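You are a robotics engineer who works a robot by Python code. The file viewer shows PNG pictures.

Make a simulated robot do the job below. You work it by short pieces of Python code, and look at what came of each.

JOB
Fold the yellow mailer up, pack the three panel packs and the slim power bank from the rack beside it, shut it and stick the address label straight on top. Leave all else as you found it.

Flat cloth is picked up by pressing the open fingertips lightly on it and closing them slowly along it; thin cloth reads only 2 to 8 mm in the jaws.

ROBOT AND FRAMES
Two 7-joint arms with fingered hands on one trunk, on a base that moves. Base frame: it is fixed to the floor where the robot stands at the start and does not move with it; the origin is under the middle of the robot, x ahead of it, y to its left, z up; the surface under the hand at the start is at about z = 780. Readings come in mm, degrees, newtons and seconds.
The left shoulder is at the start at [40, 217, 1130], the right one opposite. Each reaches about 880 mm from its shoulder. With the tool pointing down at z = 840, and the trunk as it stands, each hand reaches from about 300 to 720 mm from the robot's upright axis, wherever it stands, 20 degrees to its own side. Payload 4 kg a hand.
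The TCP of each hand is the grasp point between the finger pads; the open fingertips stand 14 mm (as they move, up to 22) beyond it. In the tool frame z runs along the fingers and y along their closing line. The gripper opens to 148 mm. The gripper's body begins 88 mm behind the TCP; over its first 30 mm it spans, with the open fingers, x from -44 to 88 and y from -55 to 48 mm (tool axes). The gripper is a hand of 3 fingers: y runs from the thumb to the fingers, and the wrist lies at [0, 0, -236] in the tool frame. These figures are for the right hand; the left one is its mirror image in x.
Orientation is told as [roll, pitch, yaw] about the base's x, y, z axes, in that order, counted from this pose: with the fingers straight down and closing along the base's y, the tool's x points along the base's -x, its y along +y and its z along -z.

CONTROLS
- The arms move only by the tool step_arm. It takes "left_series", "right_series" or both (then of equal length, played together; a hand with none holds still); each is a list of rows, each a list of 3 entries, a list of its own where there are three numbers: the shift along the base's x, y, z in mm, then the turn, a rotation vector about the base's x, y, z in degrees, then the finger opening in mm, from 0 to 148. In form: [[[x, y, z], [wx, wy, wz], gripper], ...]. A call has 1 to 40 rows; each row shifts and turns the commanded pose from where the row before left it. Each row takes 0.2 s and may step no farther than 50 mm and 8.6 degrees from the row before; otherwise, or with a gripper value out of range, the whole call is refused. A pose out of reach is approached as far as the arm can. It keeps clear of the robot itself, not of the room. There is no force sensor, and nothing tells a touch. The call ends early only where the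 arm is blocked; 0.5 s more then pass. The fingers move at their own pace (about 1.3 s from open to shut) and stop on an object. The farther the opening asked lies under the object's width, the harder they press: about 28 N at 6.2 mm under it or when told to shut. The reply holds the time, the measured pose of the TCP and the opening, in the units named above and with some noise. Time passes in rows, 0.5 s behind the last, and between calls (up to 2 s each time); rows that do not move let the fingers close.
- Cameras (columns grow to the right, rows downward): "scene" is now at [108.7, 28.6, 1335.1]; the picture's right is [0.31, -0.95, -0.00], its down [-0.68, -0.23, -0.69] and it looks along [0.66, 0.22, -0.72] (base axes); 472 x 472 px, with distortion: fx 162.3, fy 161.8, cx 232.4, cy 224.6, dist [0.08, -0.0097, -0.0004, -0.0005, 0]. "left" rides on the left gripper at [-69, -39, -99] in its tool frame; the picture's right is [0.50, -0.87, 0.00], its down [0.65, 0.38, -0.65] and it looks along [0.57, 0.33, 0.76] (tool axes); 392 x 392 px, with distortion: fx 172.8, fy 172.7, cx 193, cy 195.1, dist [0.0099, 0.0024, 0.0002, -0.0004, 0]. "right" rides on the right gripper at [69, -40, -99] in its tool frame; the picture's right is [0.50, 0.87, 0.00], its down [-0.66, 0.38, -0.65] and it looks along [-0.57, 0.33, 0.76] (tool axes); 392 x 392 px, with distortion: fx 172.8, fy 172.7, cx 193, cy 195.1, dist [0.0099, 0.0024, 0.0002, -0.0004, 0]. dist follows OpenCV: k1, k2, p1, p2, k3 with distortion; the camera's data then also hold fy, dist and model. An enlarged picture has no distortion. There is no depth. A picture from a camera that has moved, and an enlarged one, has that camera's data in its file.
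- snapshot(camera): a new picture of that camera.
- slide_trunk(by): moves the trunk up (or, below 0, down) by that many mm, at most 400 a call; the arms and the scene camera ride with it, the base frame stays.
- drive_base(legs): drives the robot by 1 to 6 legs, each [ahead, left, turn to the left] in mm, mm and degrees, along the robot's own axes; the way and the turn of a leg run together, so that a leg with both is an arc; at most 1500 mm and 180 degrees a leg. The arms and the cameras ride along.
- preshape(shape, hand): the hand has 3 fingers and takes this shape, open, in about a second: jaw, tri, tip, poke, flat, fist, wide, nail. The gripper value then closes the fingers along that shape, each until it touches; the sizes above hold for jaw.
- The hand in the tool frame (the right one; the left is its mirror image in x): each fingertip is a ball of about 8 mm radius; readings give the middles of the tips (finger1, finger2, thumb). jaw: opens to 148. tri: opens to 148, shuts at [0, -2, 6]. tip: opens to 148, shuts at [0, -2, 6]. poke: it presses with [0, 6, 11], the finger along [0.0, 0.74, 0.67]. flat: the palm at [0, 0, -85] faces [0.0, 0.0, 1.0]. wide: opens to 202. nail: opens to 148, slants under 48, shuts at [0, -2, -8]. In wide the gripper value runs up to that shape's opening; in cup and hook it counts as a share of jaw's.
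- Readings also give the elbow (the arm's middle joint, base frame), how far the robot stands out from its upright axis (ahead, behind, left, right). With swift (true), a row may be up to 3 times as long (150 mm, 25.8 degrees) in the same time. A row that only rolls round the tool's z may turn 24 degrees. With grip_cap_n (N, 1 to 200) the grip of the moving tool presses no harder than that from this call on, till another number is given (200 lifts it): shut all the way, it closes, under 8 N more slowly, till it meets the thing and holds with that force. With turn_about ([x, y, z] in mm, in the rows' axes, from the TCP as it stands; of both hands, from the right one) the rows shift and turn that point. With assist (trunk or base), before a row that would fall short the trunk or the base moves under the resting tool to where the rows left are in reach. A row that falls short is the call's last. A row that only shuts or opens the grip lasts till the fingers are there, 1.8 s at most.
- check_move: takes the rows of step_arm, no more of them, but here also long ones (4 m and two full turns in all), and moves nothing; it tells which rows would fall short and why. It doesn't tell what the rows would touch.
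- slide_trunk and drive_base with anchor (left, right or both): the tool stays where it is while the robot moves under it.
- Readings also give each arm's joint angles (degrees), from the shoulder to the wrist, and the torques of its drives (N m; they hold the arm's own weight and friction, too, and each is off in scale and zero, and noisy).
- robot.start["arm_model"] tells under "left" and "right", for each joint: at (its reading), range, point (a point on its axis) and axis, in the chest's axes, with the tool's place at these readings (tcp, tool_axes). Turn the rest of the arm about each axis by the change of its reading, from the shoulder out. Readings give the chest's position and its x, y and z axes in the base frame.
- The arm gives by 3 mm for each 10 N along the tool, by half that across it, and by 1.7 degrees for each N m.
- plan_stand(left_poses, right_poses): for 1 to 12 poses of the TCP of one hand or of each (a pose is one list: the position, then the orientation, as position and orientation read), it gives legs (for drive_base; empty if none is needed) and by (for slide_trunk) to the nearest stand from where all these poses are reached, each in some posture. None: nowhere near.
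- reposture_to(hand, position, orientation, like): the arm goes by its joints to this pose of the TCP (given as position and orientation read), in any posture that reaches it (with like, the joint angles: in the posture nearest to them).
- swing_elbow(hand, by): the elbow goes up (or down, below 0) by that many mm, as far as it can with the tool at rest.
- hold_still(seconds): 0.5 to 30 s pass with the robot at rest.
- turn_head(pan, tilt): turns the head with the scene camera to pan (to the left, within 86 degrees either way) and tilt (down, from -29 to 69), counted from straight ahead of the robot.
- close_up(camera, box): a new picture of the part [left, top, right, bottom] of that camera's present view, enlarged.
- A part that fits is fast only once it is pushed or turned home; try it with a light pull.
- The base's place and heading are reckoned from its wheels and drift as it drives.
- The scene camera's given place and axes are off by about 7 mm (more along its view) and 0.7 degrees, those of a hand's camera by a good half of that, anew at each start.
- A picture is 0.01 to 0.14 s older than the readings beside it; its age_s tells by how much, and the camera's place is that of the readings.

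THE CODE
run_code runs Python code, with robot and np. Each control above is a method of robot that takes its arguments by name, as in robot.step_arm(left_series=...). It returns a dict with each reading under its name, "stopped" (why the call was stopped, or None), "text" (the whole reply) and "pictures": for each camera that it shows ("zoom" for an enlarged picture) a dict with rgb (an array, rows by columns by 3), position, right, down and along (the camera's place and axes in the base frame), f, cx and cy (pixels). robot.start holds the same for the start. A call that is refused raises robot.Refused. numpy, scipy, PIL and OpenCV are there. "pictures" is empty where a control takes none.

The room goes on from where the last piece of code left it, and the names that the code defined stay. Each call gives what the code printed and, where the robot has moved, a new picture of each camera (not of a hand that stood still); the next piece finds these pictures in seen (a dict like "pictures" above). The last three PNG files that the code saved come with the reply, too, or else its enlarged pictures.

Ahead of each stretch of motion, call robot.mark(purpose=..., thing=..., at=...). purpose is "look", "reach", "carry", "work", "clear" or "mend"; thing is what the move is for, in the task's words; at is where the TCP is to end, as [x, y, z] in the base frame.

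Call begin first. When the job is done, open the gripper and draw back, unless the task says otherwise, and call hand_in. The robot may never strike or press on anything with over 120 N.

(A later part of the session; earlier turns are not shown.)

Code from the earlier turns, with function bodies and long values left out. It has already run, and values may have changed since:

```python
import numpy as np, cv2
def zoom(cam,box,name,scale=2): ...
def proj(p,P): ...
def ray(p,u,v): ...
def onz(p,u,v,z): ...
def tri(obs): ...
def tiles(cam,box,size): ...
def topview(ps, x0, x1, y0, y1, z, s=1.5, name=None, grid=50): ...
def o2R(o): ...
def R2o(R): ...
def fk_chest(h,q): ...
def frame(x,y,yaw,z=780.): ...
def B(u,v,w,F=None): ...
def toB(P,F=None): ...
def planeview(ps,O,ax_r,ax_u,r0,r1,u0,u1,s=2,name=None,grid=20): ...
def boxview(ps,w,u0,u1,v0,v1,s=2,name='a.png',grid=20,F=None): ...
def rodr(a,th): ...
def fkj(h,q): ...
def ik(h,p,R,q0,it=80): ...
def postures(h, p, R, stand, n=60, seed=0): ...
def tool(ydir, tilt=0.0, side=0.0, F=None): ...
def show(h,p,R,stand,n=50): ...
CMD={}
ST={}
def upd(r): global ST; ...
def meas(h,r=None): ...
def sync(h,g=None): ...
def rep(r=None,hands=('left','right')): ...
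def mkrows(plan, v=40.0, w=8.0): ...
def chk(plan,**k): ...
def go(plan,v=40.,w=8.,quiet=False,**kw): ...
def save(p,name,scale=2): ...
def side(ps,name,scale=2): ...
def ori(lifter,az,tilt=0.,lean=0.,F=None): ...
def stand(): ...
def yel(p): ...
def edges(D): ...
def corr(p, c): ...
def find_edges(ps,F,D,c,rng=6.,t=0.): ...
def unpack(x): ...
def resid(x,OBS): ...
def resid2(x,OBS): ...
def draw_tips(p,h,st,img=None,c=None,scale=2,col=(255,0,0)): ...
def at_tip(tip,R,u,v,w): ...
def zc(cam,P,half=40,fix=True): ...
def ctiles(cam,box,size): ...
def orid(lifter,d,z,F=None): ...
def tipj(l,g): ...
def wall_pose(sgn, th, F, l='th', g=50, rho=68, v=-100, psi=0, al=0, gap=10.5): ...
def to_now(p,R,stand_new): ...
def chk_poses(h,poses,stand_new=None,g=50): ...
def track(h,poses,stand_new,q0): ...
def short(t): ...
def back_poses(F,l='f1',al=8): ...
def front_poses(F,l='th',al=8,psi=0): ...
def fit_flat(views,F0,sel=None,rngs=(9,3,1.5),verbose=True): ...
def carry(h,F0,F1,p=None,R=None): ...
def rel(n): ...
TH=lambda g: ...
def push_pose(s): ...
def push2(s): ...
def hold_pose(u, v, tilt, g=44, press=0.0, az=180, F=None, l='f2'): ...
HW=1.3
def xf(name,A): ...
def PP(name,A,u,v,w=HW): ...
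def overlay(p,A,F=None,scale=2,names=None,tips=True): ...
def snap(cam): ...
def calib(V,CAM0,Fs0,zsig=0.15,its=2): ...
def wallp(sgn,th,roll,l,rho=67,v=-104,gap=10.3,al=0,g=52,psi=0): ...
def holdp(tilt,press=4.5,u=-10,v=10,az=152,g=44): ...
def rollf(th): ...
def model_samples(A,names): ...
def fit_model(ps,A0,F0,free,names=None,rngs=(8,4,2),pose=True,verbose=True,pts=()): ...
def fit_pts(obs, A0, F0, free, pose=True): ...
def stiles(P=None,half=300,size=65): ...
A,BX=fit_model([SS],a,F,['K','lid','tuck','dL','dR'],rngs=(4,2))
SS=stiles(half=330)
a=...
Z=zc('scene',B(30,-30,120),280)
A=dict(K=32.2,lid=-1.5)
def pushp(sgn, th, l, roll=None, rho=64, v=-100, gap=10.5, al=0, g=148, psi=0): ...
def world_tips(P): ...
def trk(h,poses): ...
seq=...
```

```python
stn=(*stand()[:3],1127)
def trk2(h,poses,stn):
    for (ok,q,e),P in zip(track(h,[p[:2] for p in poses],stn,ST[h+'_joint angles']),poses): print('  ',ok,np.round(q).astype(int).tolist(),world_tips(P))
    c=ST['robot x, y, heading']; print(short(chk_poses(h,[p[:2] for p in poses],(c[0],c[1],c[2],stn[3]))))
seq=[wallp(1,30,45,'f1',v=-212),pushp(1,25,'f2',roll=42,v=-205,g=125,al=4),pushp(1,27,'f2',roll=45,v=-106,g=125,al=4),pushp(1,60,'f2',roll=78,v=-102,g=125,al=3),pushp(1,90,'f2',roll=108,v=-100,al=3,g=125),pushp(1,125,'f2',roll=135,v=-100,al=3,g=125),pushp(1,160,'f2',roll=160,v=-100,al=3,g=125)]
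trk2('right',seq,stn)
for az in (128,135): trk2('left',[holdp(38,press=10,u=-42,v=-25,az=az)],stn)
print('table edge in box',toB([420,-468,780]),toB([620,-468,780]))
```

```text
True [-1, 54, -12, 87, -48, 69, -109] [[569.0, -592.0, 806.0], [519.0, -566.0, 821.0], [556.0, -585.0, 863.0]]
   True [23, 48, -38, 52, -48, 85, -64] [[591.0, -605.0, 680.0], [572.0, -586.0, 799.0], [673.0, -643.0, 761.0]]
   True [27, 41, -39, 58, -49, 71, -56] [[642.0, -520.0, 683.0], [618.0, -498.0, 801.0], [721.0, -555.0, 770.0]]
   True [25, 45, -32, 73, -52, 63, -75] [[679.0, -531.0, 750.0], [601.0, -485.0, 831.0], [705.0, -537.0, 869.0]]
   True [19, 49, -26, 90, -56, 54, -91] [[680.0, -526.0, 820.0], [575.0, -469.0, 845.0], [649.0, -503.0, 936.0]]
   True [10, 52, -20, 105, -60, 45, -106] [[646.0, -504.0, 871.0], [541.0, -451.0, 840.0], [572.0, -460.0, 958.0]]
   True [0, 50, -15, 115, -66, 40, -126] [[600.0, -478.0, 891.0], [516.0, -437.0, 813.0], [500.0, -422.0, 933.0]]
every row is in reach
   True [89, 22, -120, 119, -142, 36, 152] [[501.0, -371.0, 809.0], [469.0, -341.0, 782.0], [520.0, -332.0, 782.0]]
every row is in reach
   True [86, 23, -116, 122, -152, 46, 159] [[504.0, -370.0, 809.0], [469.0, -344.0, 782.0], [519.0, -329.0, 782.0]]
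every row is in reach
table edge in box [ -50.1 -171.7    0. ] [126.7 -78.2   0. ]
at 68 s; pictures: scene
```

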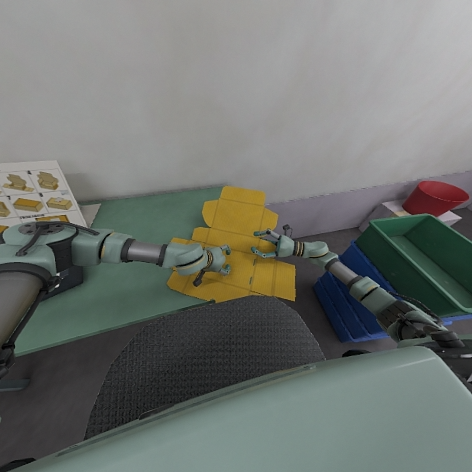

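```python
HOLD=dict(u=-37,v=-25,az=132)
robot.mark(purpose='reach',thing='back wall of the mailer (to fold it past upright)',at=seq[2][0].tolist())
pl=[{'right':wallp(1,30,42,'f1',v=-150,al=3),'left':(CMD['left'][0]+[0,0,14],None,None),'n':2},
    {'right':wallp(1,30,42,'f1',v=-213,al=3),'left':holdp(38,press=-12,**HOLD),'n':3}]
go(pl,quiet=True)
r=upd(robot.slide_trunk(by=-62,anchor='both')); print(r['stopped']); rep()
sync('left'); sync('right')
pl=[{'right':pushp(1,24,'f2',roll=42,v=-212,g=125,al=4),'left':holdp(38,press=3,**HOLD),'ramp':True},
    {'right':pushp(1,24,'f2',roll=44,v=-108,g=125,al=4),'left':holdp(38,press=10,**HOLD),'v':30}]
chk(pl); go(pl)
print(ST['right_joint torques'],ST['left_joint torques'])
side([overlay(zc('scene',B(30,-30,80),280),A),overlay(snap('right'),A)],'a.png',1)
```

```text
None
t 72.0 stopped: None | base [103.5, -272.4, -0.3] chest z 1129.7
  left box [-36.2 -25.9  38.7] err [-0.7  0.7  1.2] rot err [ 0.8  1.4 -0.2] gap 44.4 jaw q [  81.   25. -104.  122. -140.   55.  138.]
     tips(box) [[-60.6, -37.3, 24.7], [-18.0, -46.0, 51.5], [-22.9, -2.3, 23.9]]
  right box [ 116.2 -216.8   52. ] err [-1.   0.9  0.6] rot err [ 0.  -0.1 -0.3] gap 51.6 jaw q [  -2.   56.  -12.   90.  -47.   65. -103.]
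     tips(box) [[139.2, -212.0, 25.8], [83.5, -210.8, 44.7], [127.1, -209.1, 84.0]]
12 rows: every row is in reach
left fingertips at the last pose, as now bent (base frame): [[474.0, -345.0, 781.0], [508.0, -373.0, 809.0], [525.0, -332.0, 781.0]]
right fingertips at the last pose, as now bent (base frame): [[650.0, -524.0, 713.0], [639.0, -514.0, 770.0], [688.0, -542.0, 754.0]]
t 75.9 stopped: None | base [103.4, -272.4, -0.3] chest z 1131.3
  left box [-34.7 -25.6  25.9] err [ 0.8  1.  10.4] rot err [ 0.2 -1.2 -0.4] gap 43.7 jaw q [  77.   26. -104.  122. -146.   54.  139.]
     tips(box) [[-57.2, -37.3, 12.5], [-17.2, -45.5, 39.7], [-21.0, -3.3, 12.3]]
  right box [ 187.3 -119.7  -33.9] err [-1.3 -2.2 -1.5] rot err [0.2 0.6 0.2] gap 124.9 jaw q [ 26.  41. -37.  56. -51.  73. -57.]
     tips(box) [[167.0, -117.8, -102.0], [139.2, -110.3, 17.2], [255.6, -112.1, -18.6]]
[12.61, 10.53, 3.97, 3.36, 0.82, 0.5, -0.27] [7.22, 0.02, -1.45, -1.46, 0.95, 1.74, 0.08]
at 76 s; pictures: scene, right, left, a.png
```

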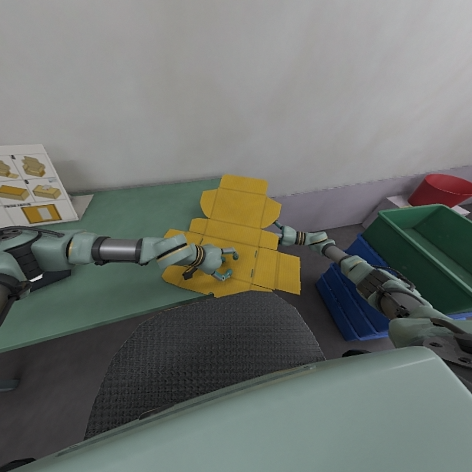

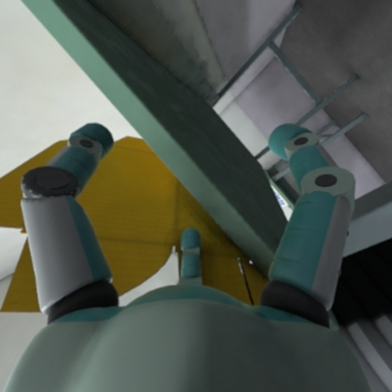

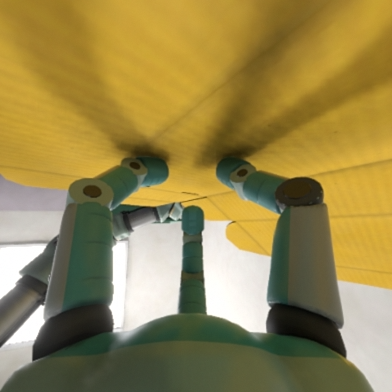

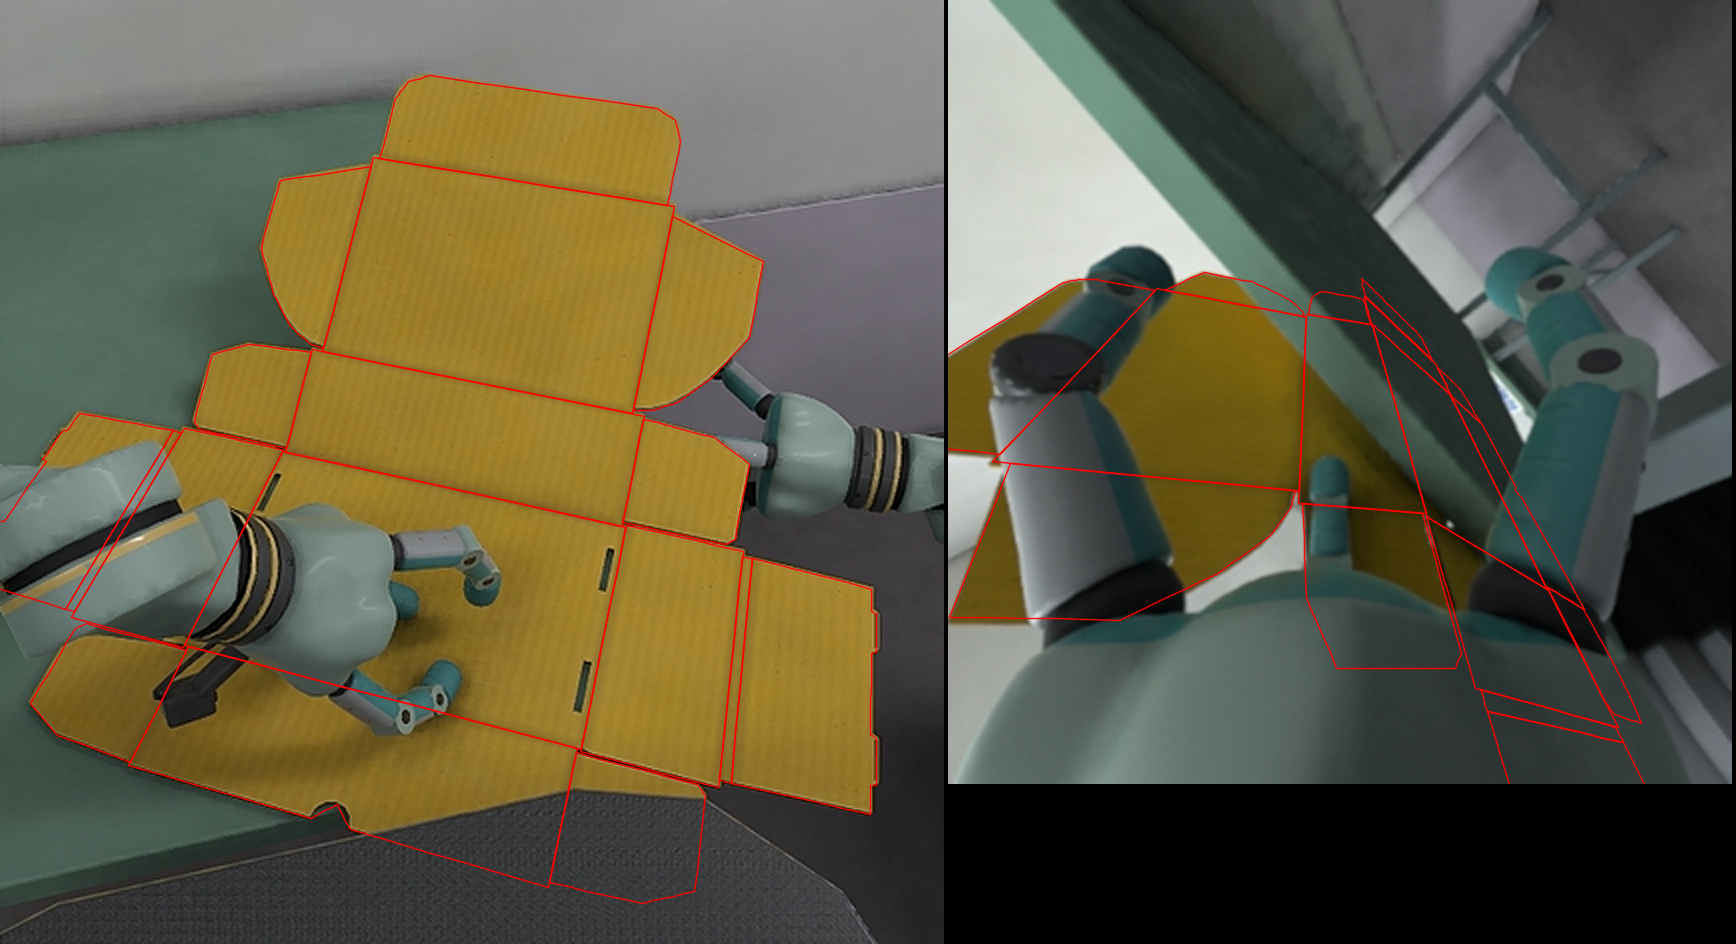

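```python
def rl2(th): return np.interp(th,[24,60,90,125,160],[44,78,108,135,160])
robot.mark(purpose='work',thing='fold the back wall past upright to set its crease',at=pushp(1,150,'f2',roll=152,g=125,al=3)[0].tolist())
pl=[{'right':pushp(1,th,'f2',roll=rl2(th),v=np.interp(th,[24,60],[-106,-98]),g=125,al=3,rho=66)} for th in (28,34,42,50,58,66,74,82,90,97,103)]
go(pl)
print(ST['right_joint torques'],ST['left_joint torques'])
A=dict(K=100)
SS=stiles(half=330)
a,F=fit_model([SS],A,BX,[],names=['base','F','eFL','iR','oR','iL'],rngs=(8,4,2))
a,F=fit_model([SS],A,F,['K'],names=['tuck','dL','dR','eKL'],rngs=(12,5,2),pose=False)
side([overlay(zc('scene',B(30,-30,120),280),a,F),overlay(snap('right'),a,F)],'a.png',1)
```

```text
t 78.8 stopped: None | base [103.5, -272.4, -0.3] chest z 1131.3
  left box [-34.8 -25.6  26.2] err [ 0.8  1.  10.7] rot err [ 0.1 -0.9 -0.4] gap 43.7 jaw q [  77.   26. -104.  122. -145.   54.  138.]
     tips(box) [[-58.3, -35.8, 12.1], [-17.2, -45.5, 40.0], [-21.2, -3.3, 12.5]]
  right box [ 134.9 -102.2  100.4] err [ 0.4  0.1 -0.9] rot err [ 0.  -0.3  0.2] gap 125.4 jaw q [ 15.  49. -21.  97. -60.  52. -95.]
     tips(box) [[195.0, -97.5, 62.7], [71.9, -97.9, 65.1], [137.5, -92.2, 170.0]]
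[8.7, 12.32, 4.61, 5.46, 0.97, 0.76, -0.11] [7.26, 0.32, -2.13, -1.85, 1.01, 1.83, 0.1]
fit {} [ 544.5 -339.8  780. ] -27.9 n {'base': 24, 'F': 14, 'eFL': 14, 'iR': 24, 'oR': 6, 'iL': 10} med 0.3
fit {'K': 106.1} [ 544.5 -339.8  780. ] -27.9 n {'tuck': 25, 'dL': 17, 'dR': 17, 'eKL': 9} med 0.23
at 79 s; pictures: scene, right, a.png
```

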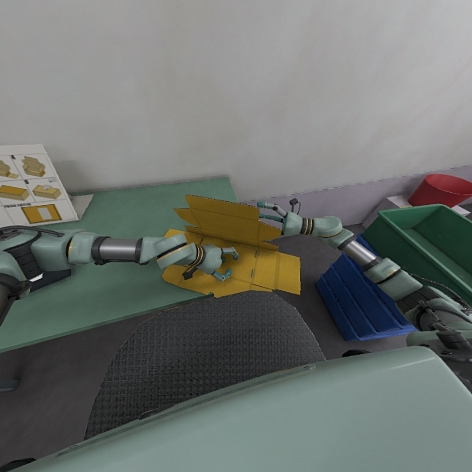

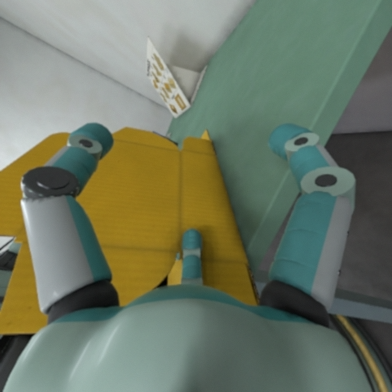

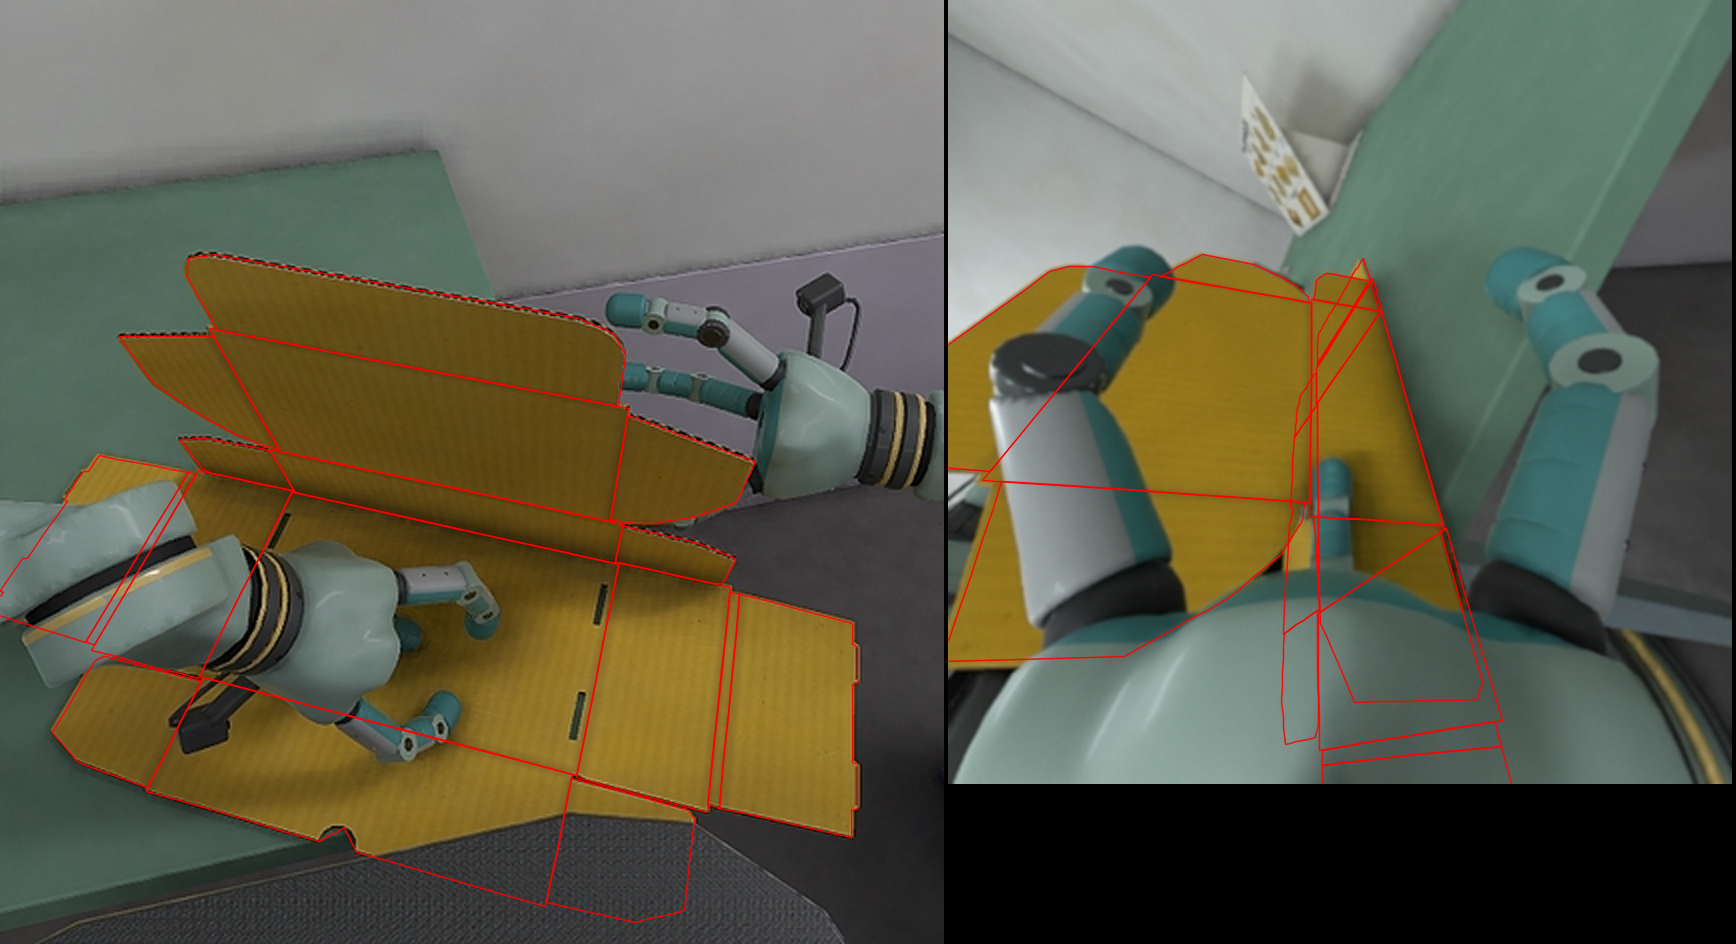

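```python
pl=[{'right':pushp(1,th,'f2',roll=rl2(th),v=-98,g=125,al=3,rho=66)} for th in (109,115,120,123)]
go(pl)
print(ST['right_joint torques'],ST['left_joint torques'])
A=dict(K=126)
side([overlay(zc('scene',B(30,-30,120),280),A,F),overlay(snap('right'),A,F)],'a.png',1)
```

```text
t 80.2 stopped: None | base [103.4, -272.4, -0.3] chest z 1131.3
  left box [-34.6 -25.5  26.2] err [ 0.9  1.1 10.7] rot err [ 0.1 -0.8 -0.3] gap 43.7 jaw q [  77.   26. -104.  122. -145.   54.  138.]
     tips(box) [[-58.1, -35.7, 12.1], [-17.0, -45.4, 39.9], [-21.1, -3.2, 12.5]]
  right box [ 101.9 -101.9  110. ] err [ 1.  -0.4 -1.1] rot err [-0.  -0.4  0.2] gap 125.6 jaw q [   9.   50.  -17.  105.  -63.   47. -104.]
     tips(box) [[169.8, -96.2, 89.7], [49.8, -98.6, 61.0], [85.7, -92.1, 177.8]]
[8.1, 11.76, 3.85, 4.87, 0.64, 0.5, -0.21] [7.03, 0.45, -1.97, -1.6, 1.07, 1.76, 0.09]
at 80 s; pictures: scene, right, a.png
```

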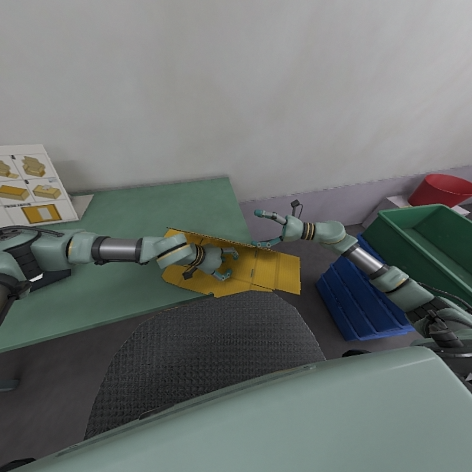

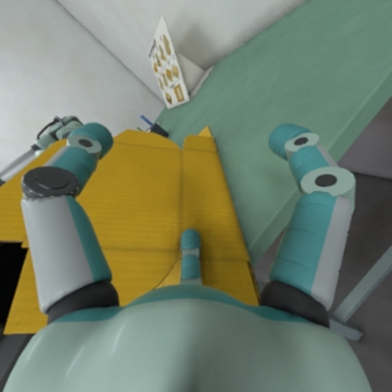

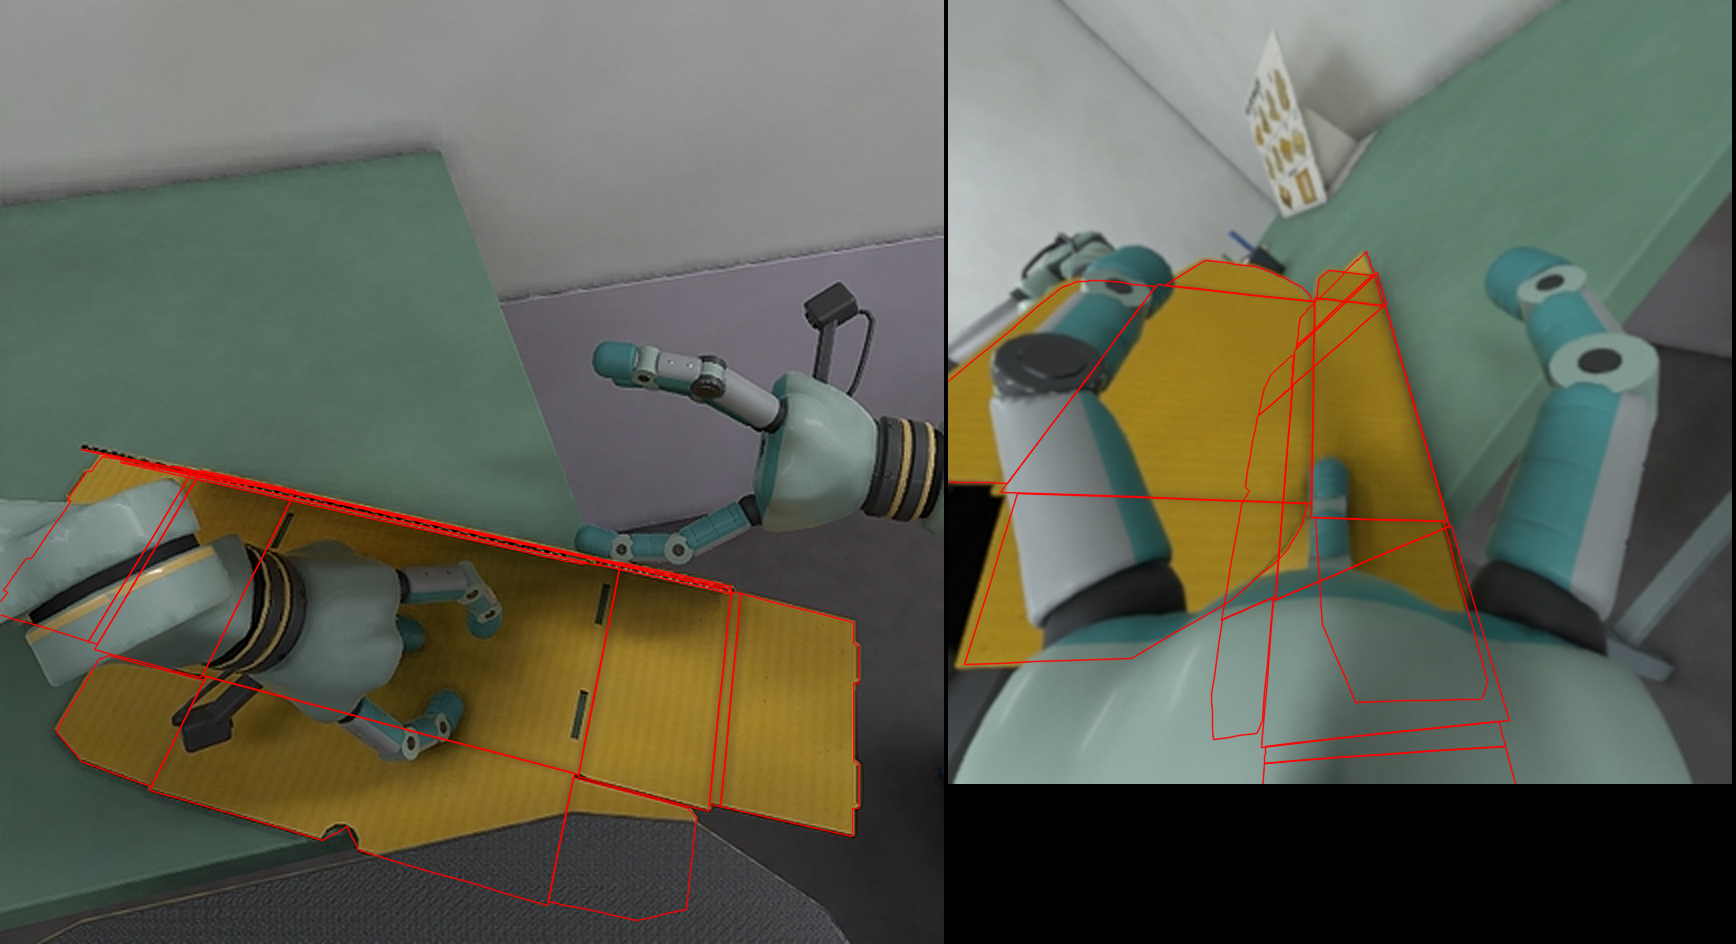

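```python
pl=[{'right':pushp(1,th,'f2',roll=rl2(th),v=-98,g=125,al=3,rho=66)} for th in (127,130)]
go(pl,quiet=True)
print(ST['right_joint torques'])
Zp=zc('scene',B(30,-30,120),280); ap,_=fit_model([ctiles('right',[0,0,392,300],200)],dict(K=133),F,['K'],names=['tuck','dL','dR','eKL','eKR'],rngs=(6,3),pose=False)
pl=[{'right':pushp(1,th,'f2',roll=rl2(th),v=-98,g=125,al=3,rho=66)} for th in (124,114,103,92,82,73,66)]
go(pl)
print(ST['right_joint torques'])
SS=stiles(half=330)
for k0 in (68,74,80):
    a,_=fit_model([SS],dict(K=k0),F,['K','lid'],names=['tuck','dL','dR','eKL'],rngs=(12,5,2),pose=False)
side([overlay(Zp,dict(K=133),F),overlay(zc('scene',B(30,-30,120),280),a,F)],'a.png',1)
```

```text
[6.08, 12.26, 2.59, 5.01, 0.38, 0.6, -0.22]
fit {'K': 130.4} [ 544.5 -339.8  780. ] -27.9 n {'tuck': 1, 'dL': 6, 'dR': 2, 'eKL': 11, 'eKR': 3} med 1.13
t 84.0 stopped: None | base [103.5, -272.4, -0.3] chest z 1131.3
  left box [-33.  -25.2  26.2] err [ 2.6  1.4 10.7] rot err [-0.1 -0.6 -0.4] gap 43.4 jaw q [  77.   26. -104.  122. -144.   53.  138.]
     tips(box) [[-56.1, -36.9, 12.4], [-15.3, -45.1, 39.9], [-19.4, -3.0, 12.4]]
  right box [ 182.6 -105.6   48.6] err [-0.8 -1.2 -1.7] rot err [0.2 0.2 0.2] gap 124.7 jaw q [ 23.  45. -29.  76. -55.  63. -78.]
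     tips(box) [[211.0, -102.2, -16.5], [112.9, -99.6, 56.8], [224.4, -96.4, 104.5]]
[12.05, 11.72, 4.46, 4.26, 0.98, 0.21, -0.17]
fit {'K': 69.7, 'lid': 1.0} [ 544.5 -339.8  780. ] -27.9 n {'tuck': 22, 'dL': 17, 'dR': 17, 'eKL': 10} med 0.39
fit {'K': 69.6, 'lid': 1.0} [ 544.5 -339.8  780. ] -27.9 n {'tuck': 22, 'dL': 17, 'dR': 17, 'eKL': 10} med 0.41
fit {'K': 69.7, 'lid': 0.9} [ 544.5 -339.8  780. ] -27.9 n {'tuck': 22, 'dL': 17, 'dR': 17, 'eKL': 10} med 0.38
at 84 s; pictures: scene, right, a.png
```

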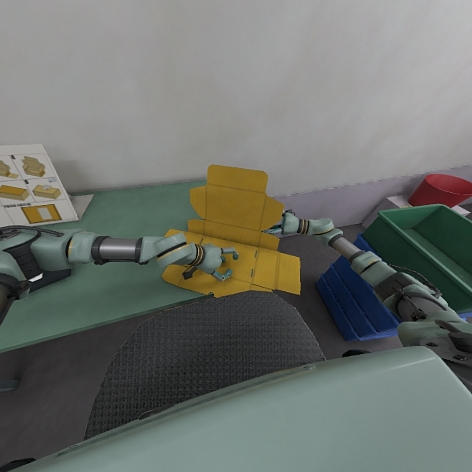

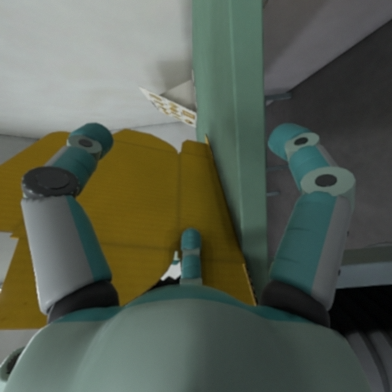

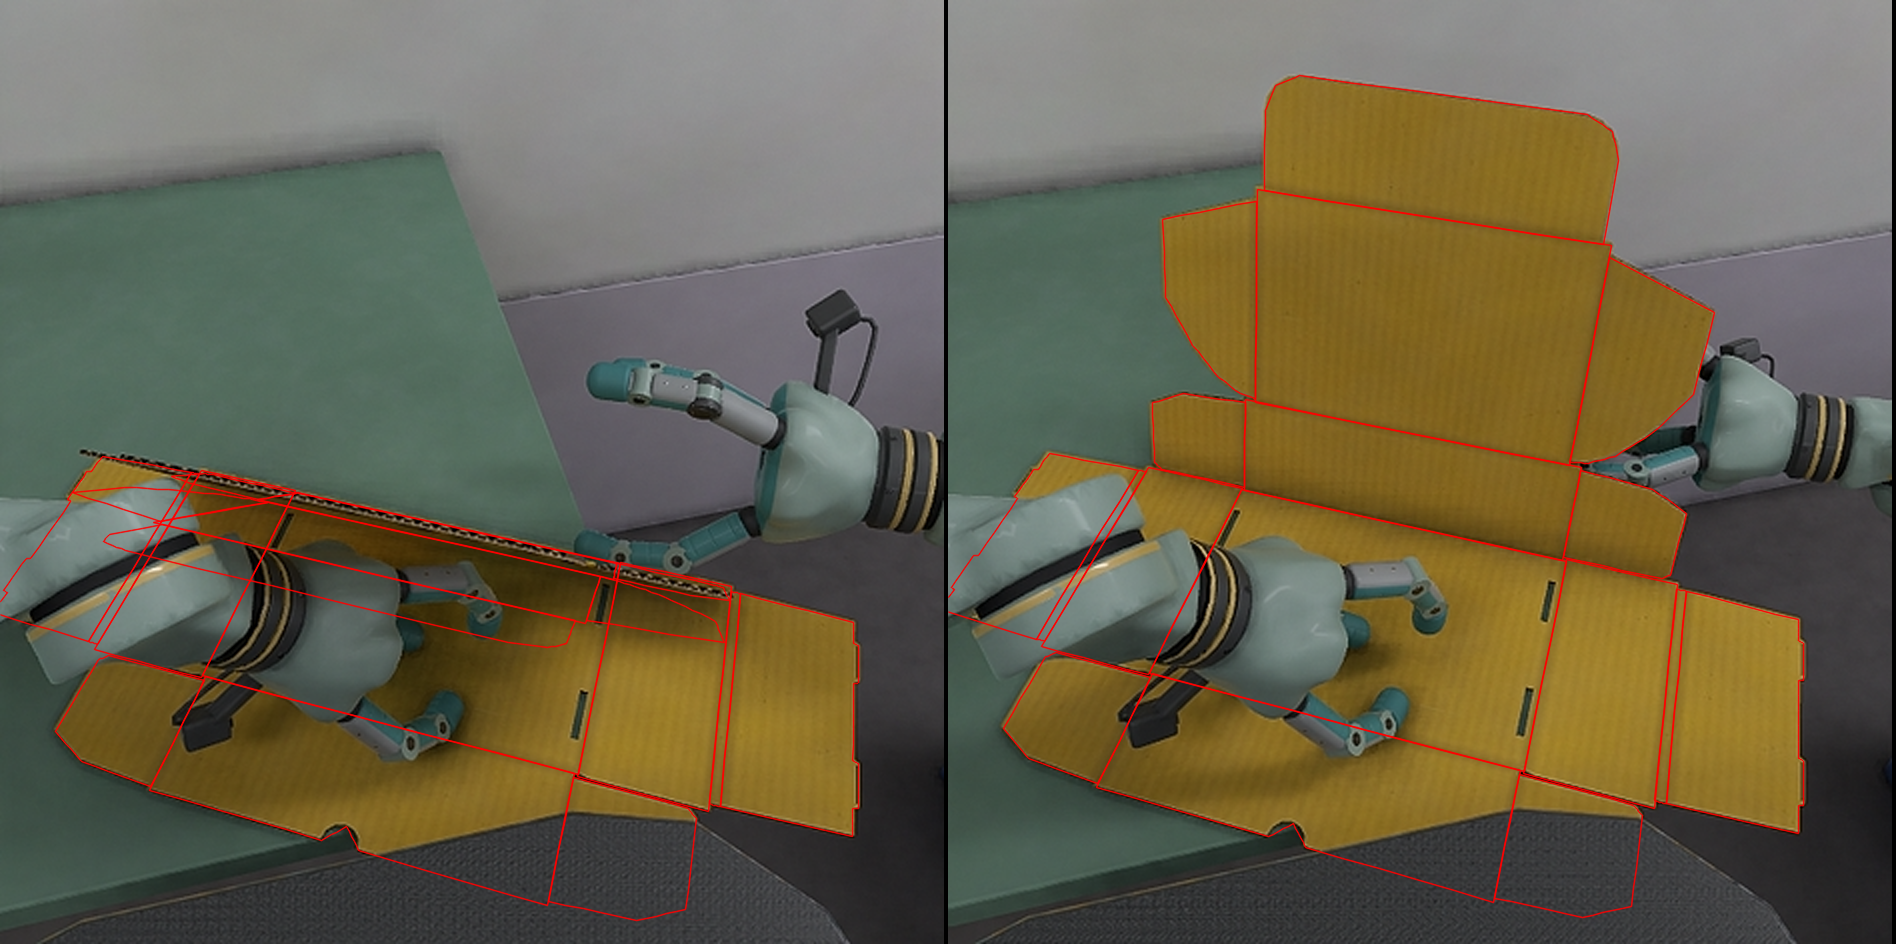

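```python
BX=F
robot.mark(purpose='clear',thing='back wall of the mailer',at=pushp(1,54,'f2',roll=rl2(54),v=-102,g=125,al=3,rho=66)[0].tolist())
go([{'right':pushp(1,th,'f2',roll=rl2(th),v=-102,g=125,al=3,rho=66)} for th in (60,54)])
print(ST['right_joint torques'])
SS=stiles(half=330)
for k0 in (58,66):
    a,_=fit_model([SS],dict(K=k0),F,['K','lid'],names=['tuck','dL','dR','eKL'],rngs=(12,5,2),pose=False)
side([overlay(zc('scene',B(30,-30,120),280),a,F),zc('right',B(110,-100,55),60)['rgb'].repeat(2,0).repeat(2,1)],'a.png',1)
```

```text
t 85.1 stopped: None | base [103.5, -272.4, -0.3] chest z 1131.3
  left box [-33.3 -25.6  25.6] err [ 2.3  0.8 10.1] rot err [-0.2 -0.7 -0.5] gap 46.6 jaw q [  77.   26. -104.  121. -144.   53.  138.]
     tips(box) [[-58.2, -36.0, 12.0], [-15.7, -45.5, 39.4], [-19.6, -1.7, 11.8]]
  right box [ 191.5 -110.    26.5] err [ 0.2 -0.9 -1. ] rot err [-0.   0.2  0.2] gap 124.6 jaw q [ 25.  44. -31.  70. -54.  66. -72.]
     tips(box) [[206.1, -107.1, -43.0], [125.0, -103.1, 48.7], [243.8, -101.1, 72.7]]
[12.34, 11.53, 4.58, 3.86, 0.81, 0.37, -0.29]
fit {'K': 57.0, 'lid': 1.0} [ 544.5 -339.8  780. ] -27.9 n {'tuck': 21, 'dL': 17, 'dR': 17, 'eKL': 10} med 0.49
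fit {'K': 56.9, 'lid': 1.2} [ 544.5 -339.8  780. ] -27.9 n {'tuck': 21, 'dL': 17, 'dR': 17, 'eKL': 10} med 0.5
at 85 s; pictures: scene, right, left, a.png
```

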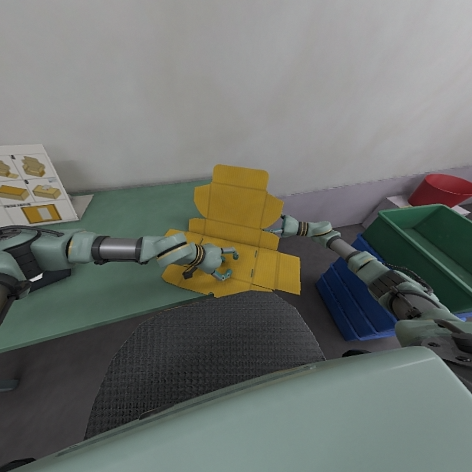

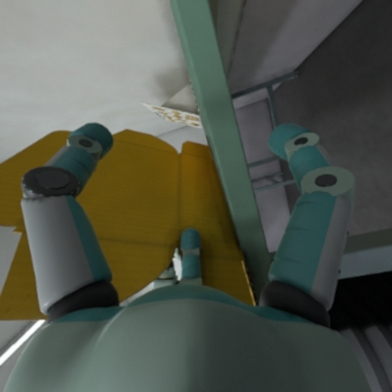

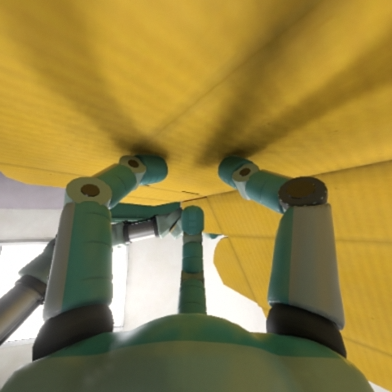

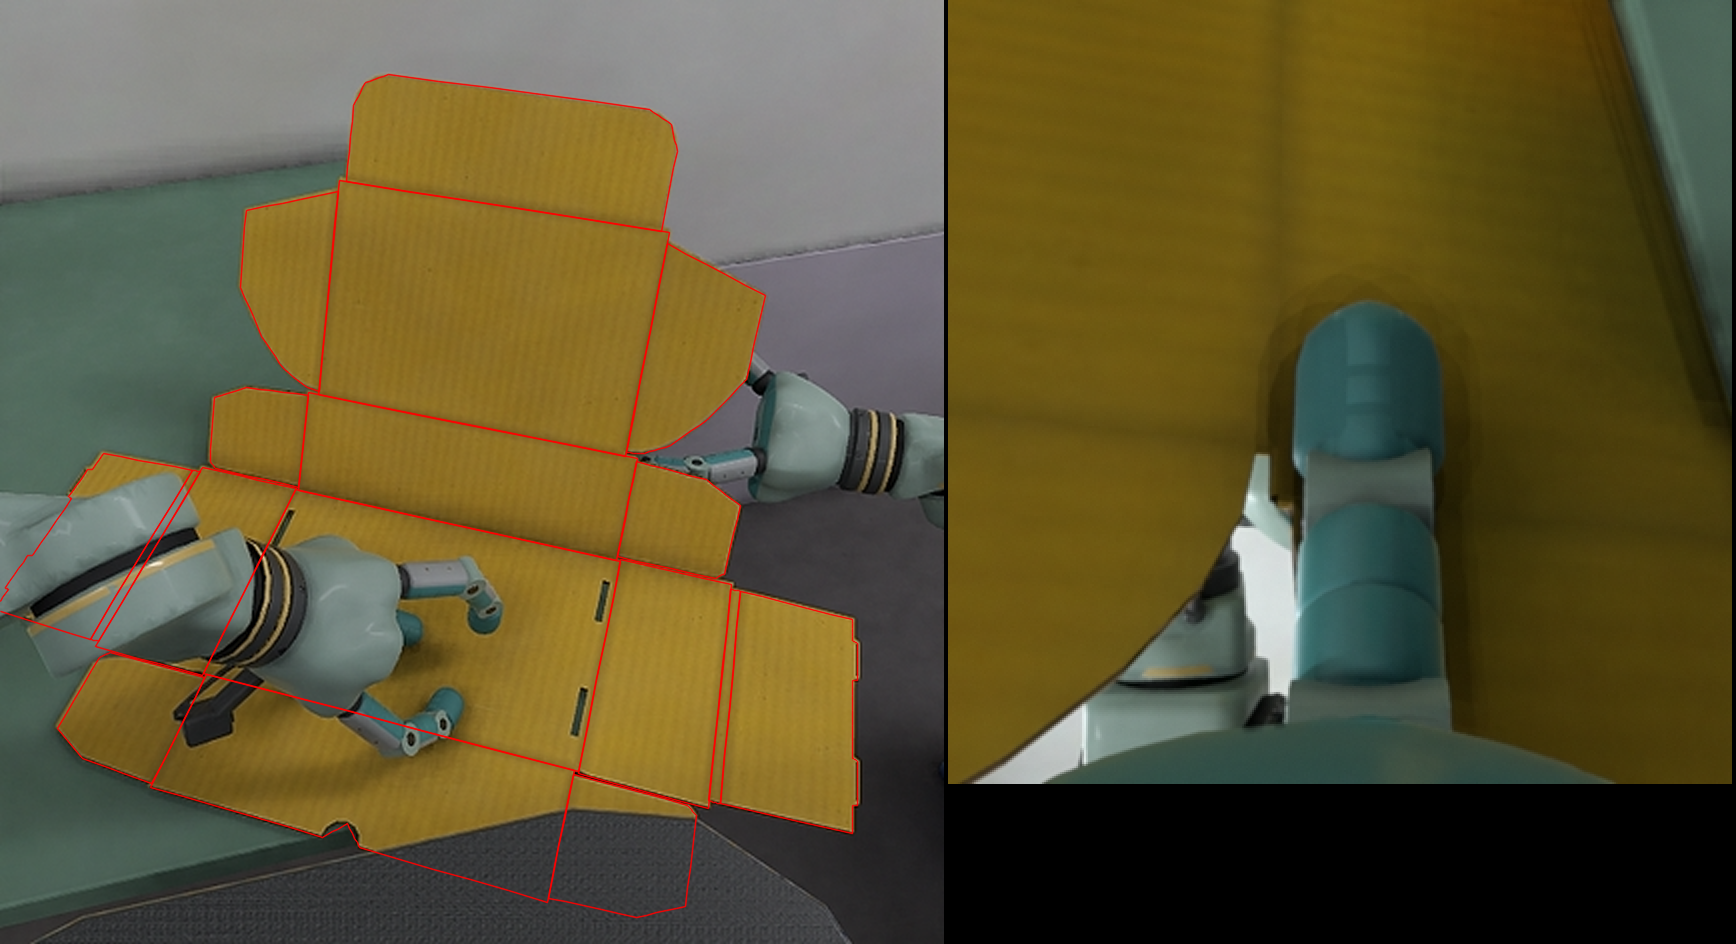

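```python
HF=dict(u=-22,v=236,az=122)
hp=[holdp(36,press=-14,**HOLD),holdp(30,press=-14,**HF),holdp(30,press=8,**HF)]
trk2('left',hp,stand())
for P in hp[2:]: print([np.round(toB(P[0]+P[1]@tipj(l,44))) for l in ('f1','f2','th')])
seq=[pushp(1,th,'f2',roll=r,v=-98,g=125,al=al,rho=66) for th,r,al in ((90,108,3),(125,135,3),(150,152,6),(165,160,9),(173,164,10))]
trk2('right',seq,stand())
for P in seq: print([np.round(toB(P[0]+P[1]@tipj(l,125))) for l in ('f1','f2','th')], 'palm',np.round(toB(P[0]+P[1]@[0,0,-100])))
```

```text
True [80, 25, -104, 121, -140, 55, 137] [[508.0, -374.0, 832.0], [474.0, -345.0, 806.0], [524.0, -333.0, 806.0]]
   True [91, 43, -112, 91, -79, 54, 54] [[638.0, -155.0, 828.0], [609.0, -118.0, 806.0], [661.0, -114.0, 806.0]]
   True [88, 42, -112, 89, -79, 52, 53] [[638.0, -155.0, 806.0], [609.0, -118.0, 784.0], [661.0, -114.0, 784.0]]
every row is in reach
[array([ -4., 207.,  26.]), array([-47., 226.,   4.]), array([ -2., 254.,   4.])]
   True [19, 48, -24, 89, -58, 55, -90] [[681.0, -524.0, 822.0], [576.0, -467.0, 847.0], [650.0, -501.0, 938.0]]
   True [9, 50, -19, 105, -62, 46, -105] [[646.0, -502.0, 873.0], [541.0, -449.0, 841.0], [572.0, -458.0, 959.0]]
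   True [5, 52, -18, 114, -69, 40, -113] [[616.0, -481.0, 888.0], [521.0, -438.0, 823.0], [523.0, -425.0, 945.0]]
   True [4, 53, -21, 118, -75, 36, -114] [[601.0, -467.0, 886.0], [513.0, -434.0, 809.0], [503.0, -407.0, 927.0]]
   True [3, 53, -22, 119, -77, 35, -116] [[595.0, -461.0, 883.0], [510.0, -432.0, 800.0], [494.0, -401.0, 917.0]]
every row is in reach
[array([207., -99.,  42.]), array([ 87., -98.,  67.]), array([169., -93., 158.])] palm [ 154. -203.   95.]
[array([166., -96.,  93.]), array([ 48., -98.,  61.]), array([ 79., -92., 179.])] palm [  97. -201.  117.]
[array([129., -91., 108.]), array([ 25., -98.,  43.]), array([ 21., -85., 165.])] palm [  58. -197.  116.]
[array([110., -86., 106.]), array([ 16., -98.,  29.]), array([ -5., -79., 147.])] palm [  40. -192.  110.]
[array([101., -83., 103.]), array([ 13., -98.,  20.]), array([-16., -77., 137.])] palm [  32. -191.  105.]
at 85 s; pictures: scene
```

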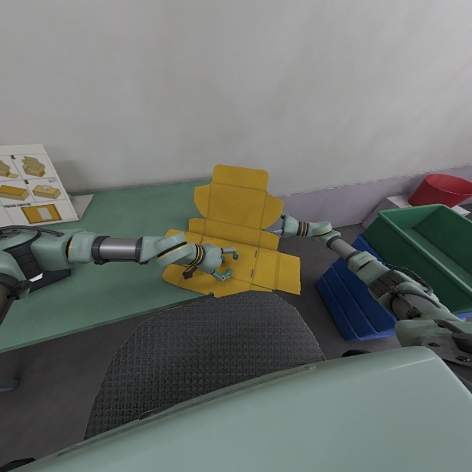

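```python
robot.mark(purpose='reach',thing='left side flap of the mailer (hold it down)',at=hp[2][0].tolist())
go([{'left':hp[0],'n':2},{'left':hp[1]},{'left':holdp(30,press=-2,**HF),'n':1},{'left':hp[2],'n':2}],quiet=True)
print(ST['left_joint torques'])
def pk(th): return pushp(1,th,'f2',roll=np.interp(th,[54,90,125,150,165,175],[72,108,135,152,160,164]),v=-98,g=125,al=np.interp(th,[125,150,173],[3,6,10]),rho=66)
robot.mark(purpose='work',thing='fold the back wall flat to set its crease',at=pk(170)[0].tolist())
go([{'right':pk(th)} for th in (59,67,76,85,94,103,112,121,130,138,145,150)])
print(ST['right_joint torques'],ST['left_joint torques'])
A=dict(K=153)
side([overlay(zc('scene',B(0,0,60),300),A),overlay(snap('left'),A)],'a.png',1)
```

```text
[11.16, -0.68, 1.7, -0.93, -0.35, 0.56, 0.15]
t 91.8 stopped: None | base [103.5, -272.4, -0.3] chest z 1130.5
  left box [-16.9 232.7  25.2] err [2.3 1.1 9. ] rot err [ 0.1 -0.3 -0.2] gap 43.4 jaw q [  87.   44. -108.   91.  -84.   56.   54.]
     tips(box) [[-43.6, 228.0, 11.5], [-1.9, 208.6, 34.9], [0.1, 254.7, 13.3]]
  right box [ 59.2 -98.5 107.8] err [ 1.  -1.   1.9] rot err [-0.2 -0.   0. ] gap 123.1 jaw q [   4.   52.  -17.  115.  -70.   41. -112.]
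     tips(box) [[129.9, -91.8, 109.2], [26.9, -97.4, 49.1], [22.6, -85.8, 166.6]]
[4.66, 12.22, 1.54, 4.04, -0.15, 0.49, -0.17] [10.78, 0.78, 1.48, -0.88, -0.75, 0.1, 0.09]
at 92 s; pictures: scene, right, left, a.png
```

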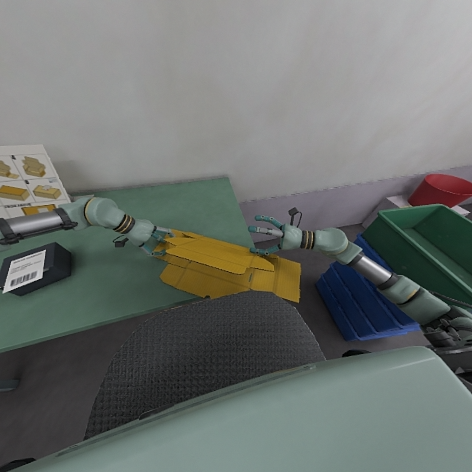

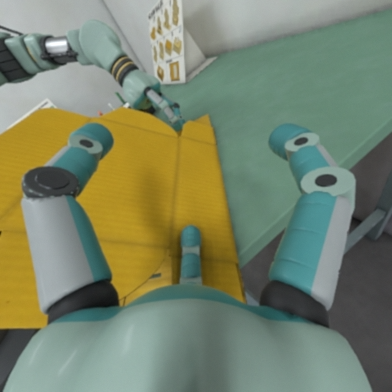

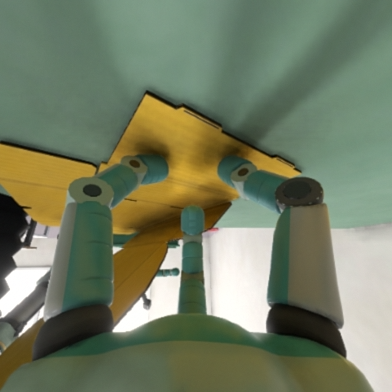

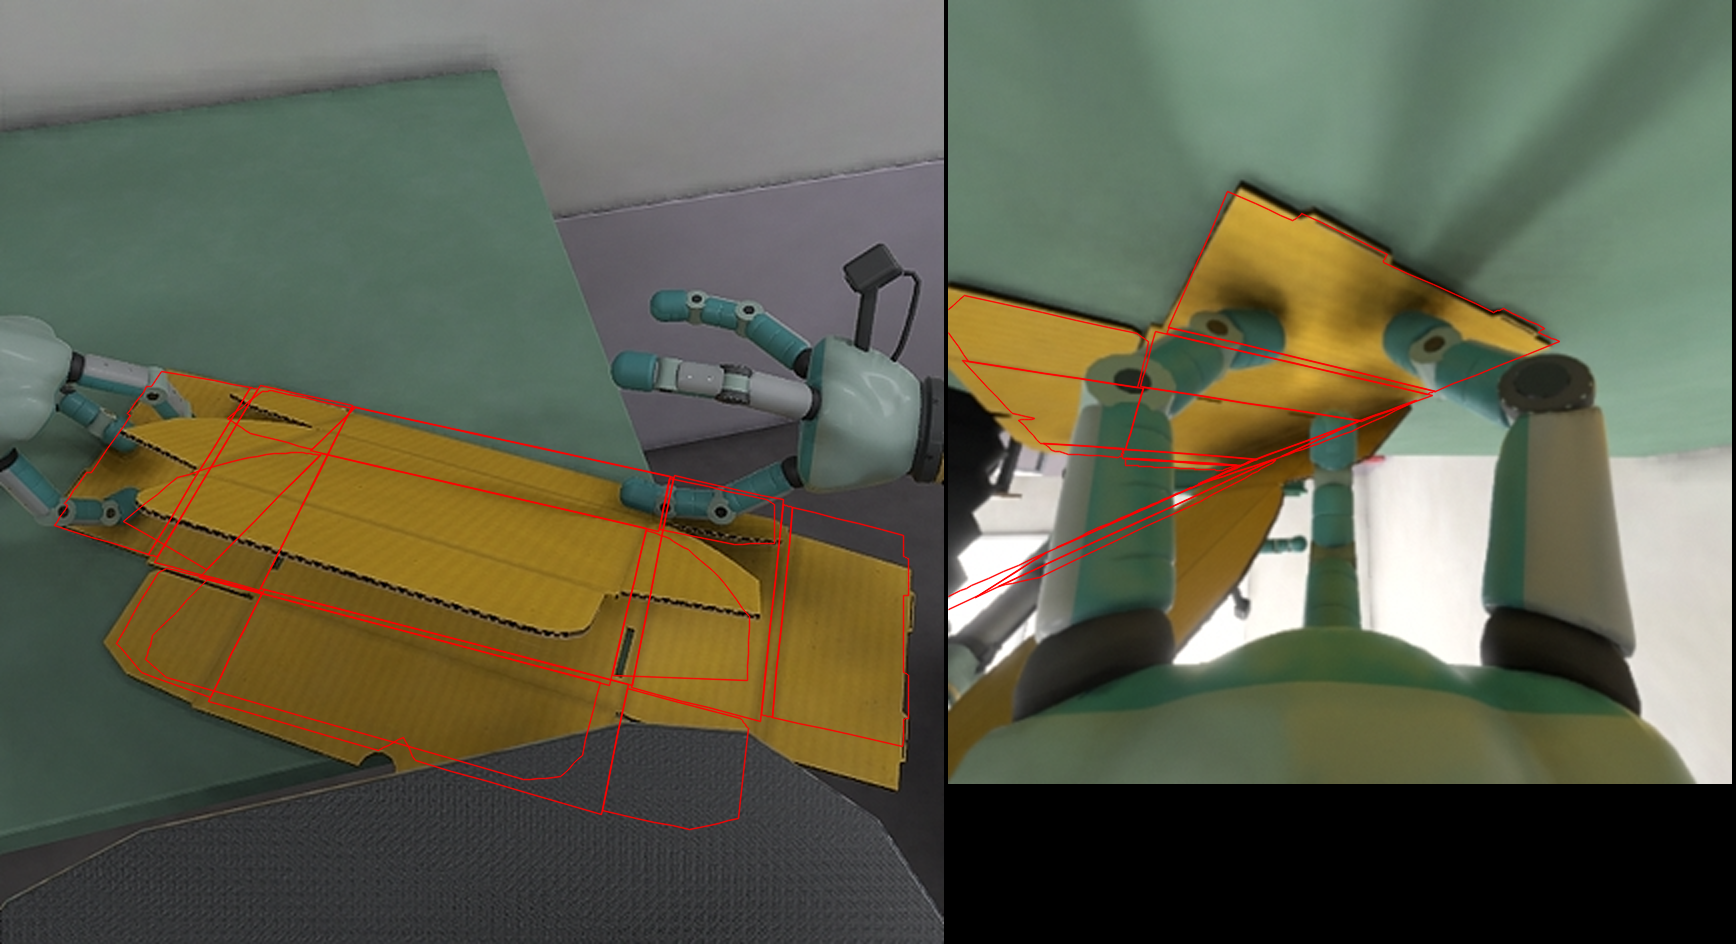

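```python
SS=stiles(half=330); LL=ctiles('left',[0,0,392,300],150)
Z=zc('scene',B(0,0,60),300)
a,F=fit_pts([(Z,897/2,789/2,'iR',-71.1,-275.8),(Z,105/2,641/2,'eFL',-134,190),(Z,193/2,707/2,'F',-151.6,118.2),(Z,760/2,616/2,'dR',272,-175.8),(Z,120/2,431/2,'dL',272,175.8),(Z,230/2,395/2,'eKL',146.5,165.5),(Z,667/2,523/2,'K',151.6,-118.2)],{'K':133},BX,['K','lid'])
a,F=fit_model([SS],a,F,['K','lid','tuck','eKL','eKR'],rngs=(4,2))
side([overlay(Z,a,F),overlay(snap('right'),a,F)],'a.png',1)
side([zc('right',B(77,-130,3,F),50),zc('left',B(70,160,10,F),60)],'b.png',2)
BX=F; A=a; rep()
```

```text
pts {'K': 133.3, 'lid': 5.2} [ 534.  -332.9  780. ] -30.5 res [-2.3 -0.3 -1.9  2.1 -2.2  0.4 -1.7 -1.  -1.4  0.4 13.7  6.3 -4.  -4.2]
fit {'K': 136.1, 'lid': 1.0, 'tuck': -1.9, 'eKL': -1.7, 'eKR': -2.5} [ 533.4 -334.6  780. ] -30.7 n {'base': 11, 'F': 13, 'tuck': 21, 'eFL': 15, 'eKL': 3, 'dL': 8, 'oL': 12, 'sL': 1, 'iL': 16, 'eKR': 2, 'dR': 5, 'oR': 6, 'iR': 24} med 0.22
t 91.8 stopped: None | base [103.5, -272.4, -0.3] chest z 1130.5
  left box [-16.2 232.8  25.2] err [2.3 1.3 9. ] rot err [ 0.2 -0.3 -0.2] gap 43.4 jaw q [  87.   44. -108.   91.  -84.   56.   54.]
     tips(box) [[-42.7, 226.8, 11.5], [-0.1, 209.5, 34.9], [-0.4, 255.6, 13.3]]
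  right box [ 76.2 -94.2 107.8] err [ 1.1 -1.   1.9] rot err [-0.2 -0.   0. ] gap 123.1 jaw q [   4.   52.  -17.  115.  -70.   41. -112.]
     tips(box) [[146.6, -84.0, 109.2], [43.9, -94.7, 49.1], [39.1, -83.3, 166.6]]
at 92 s; pictures: a.png, b.png
```

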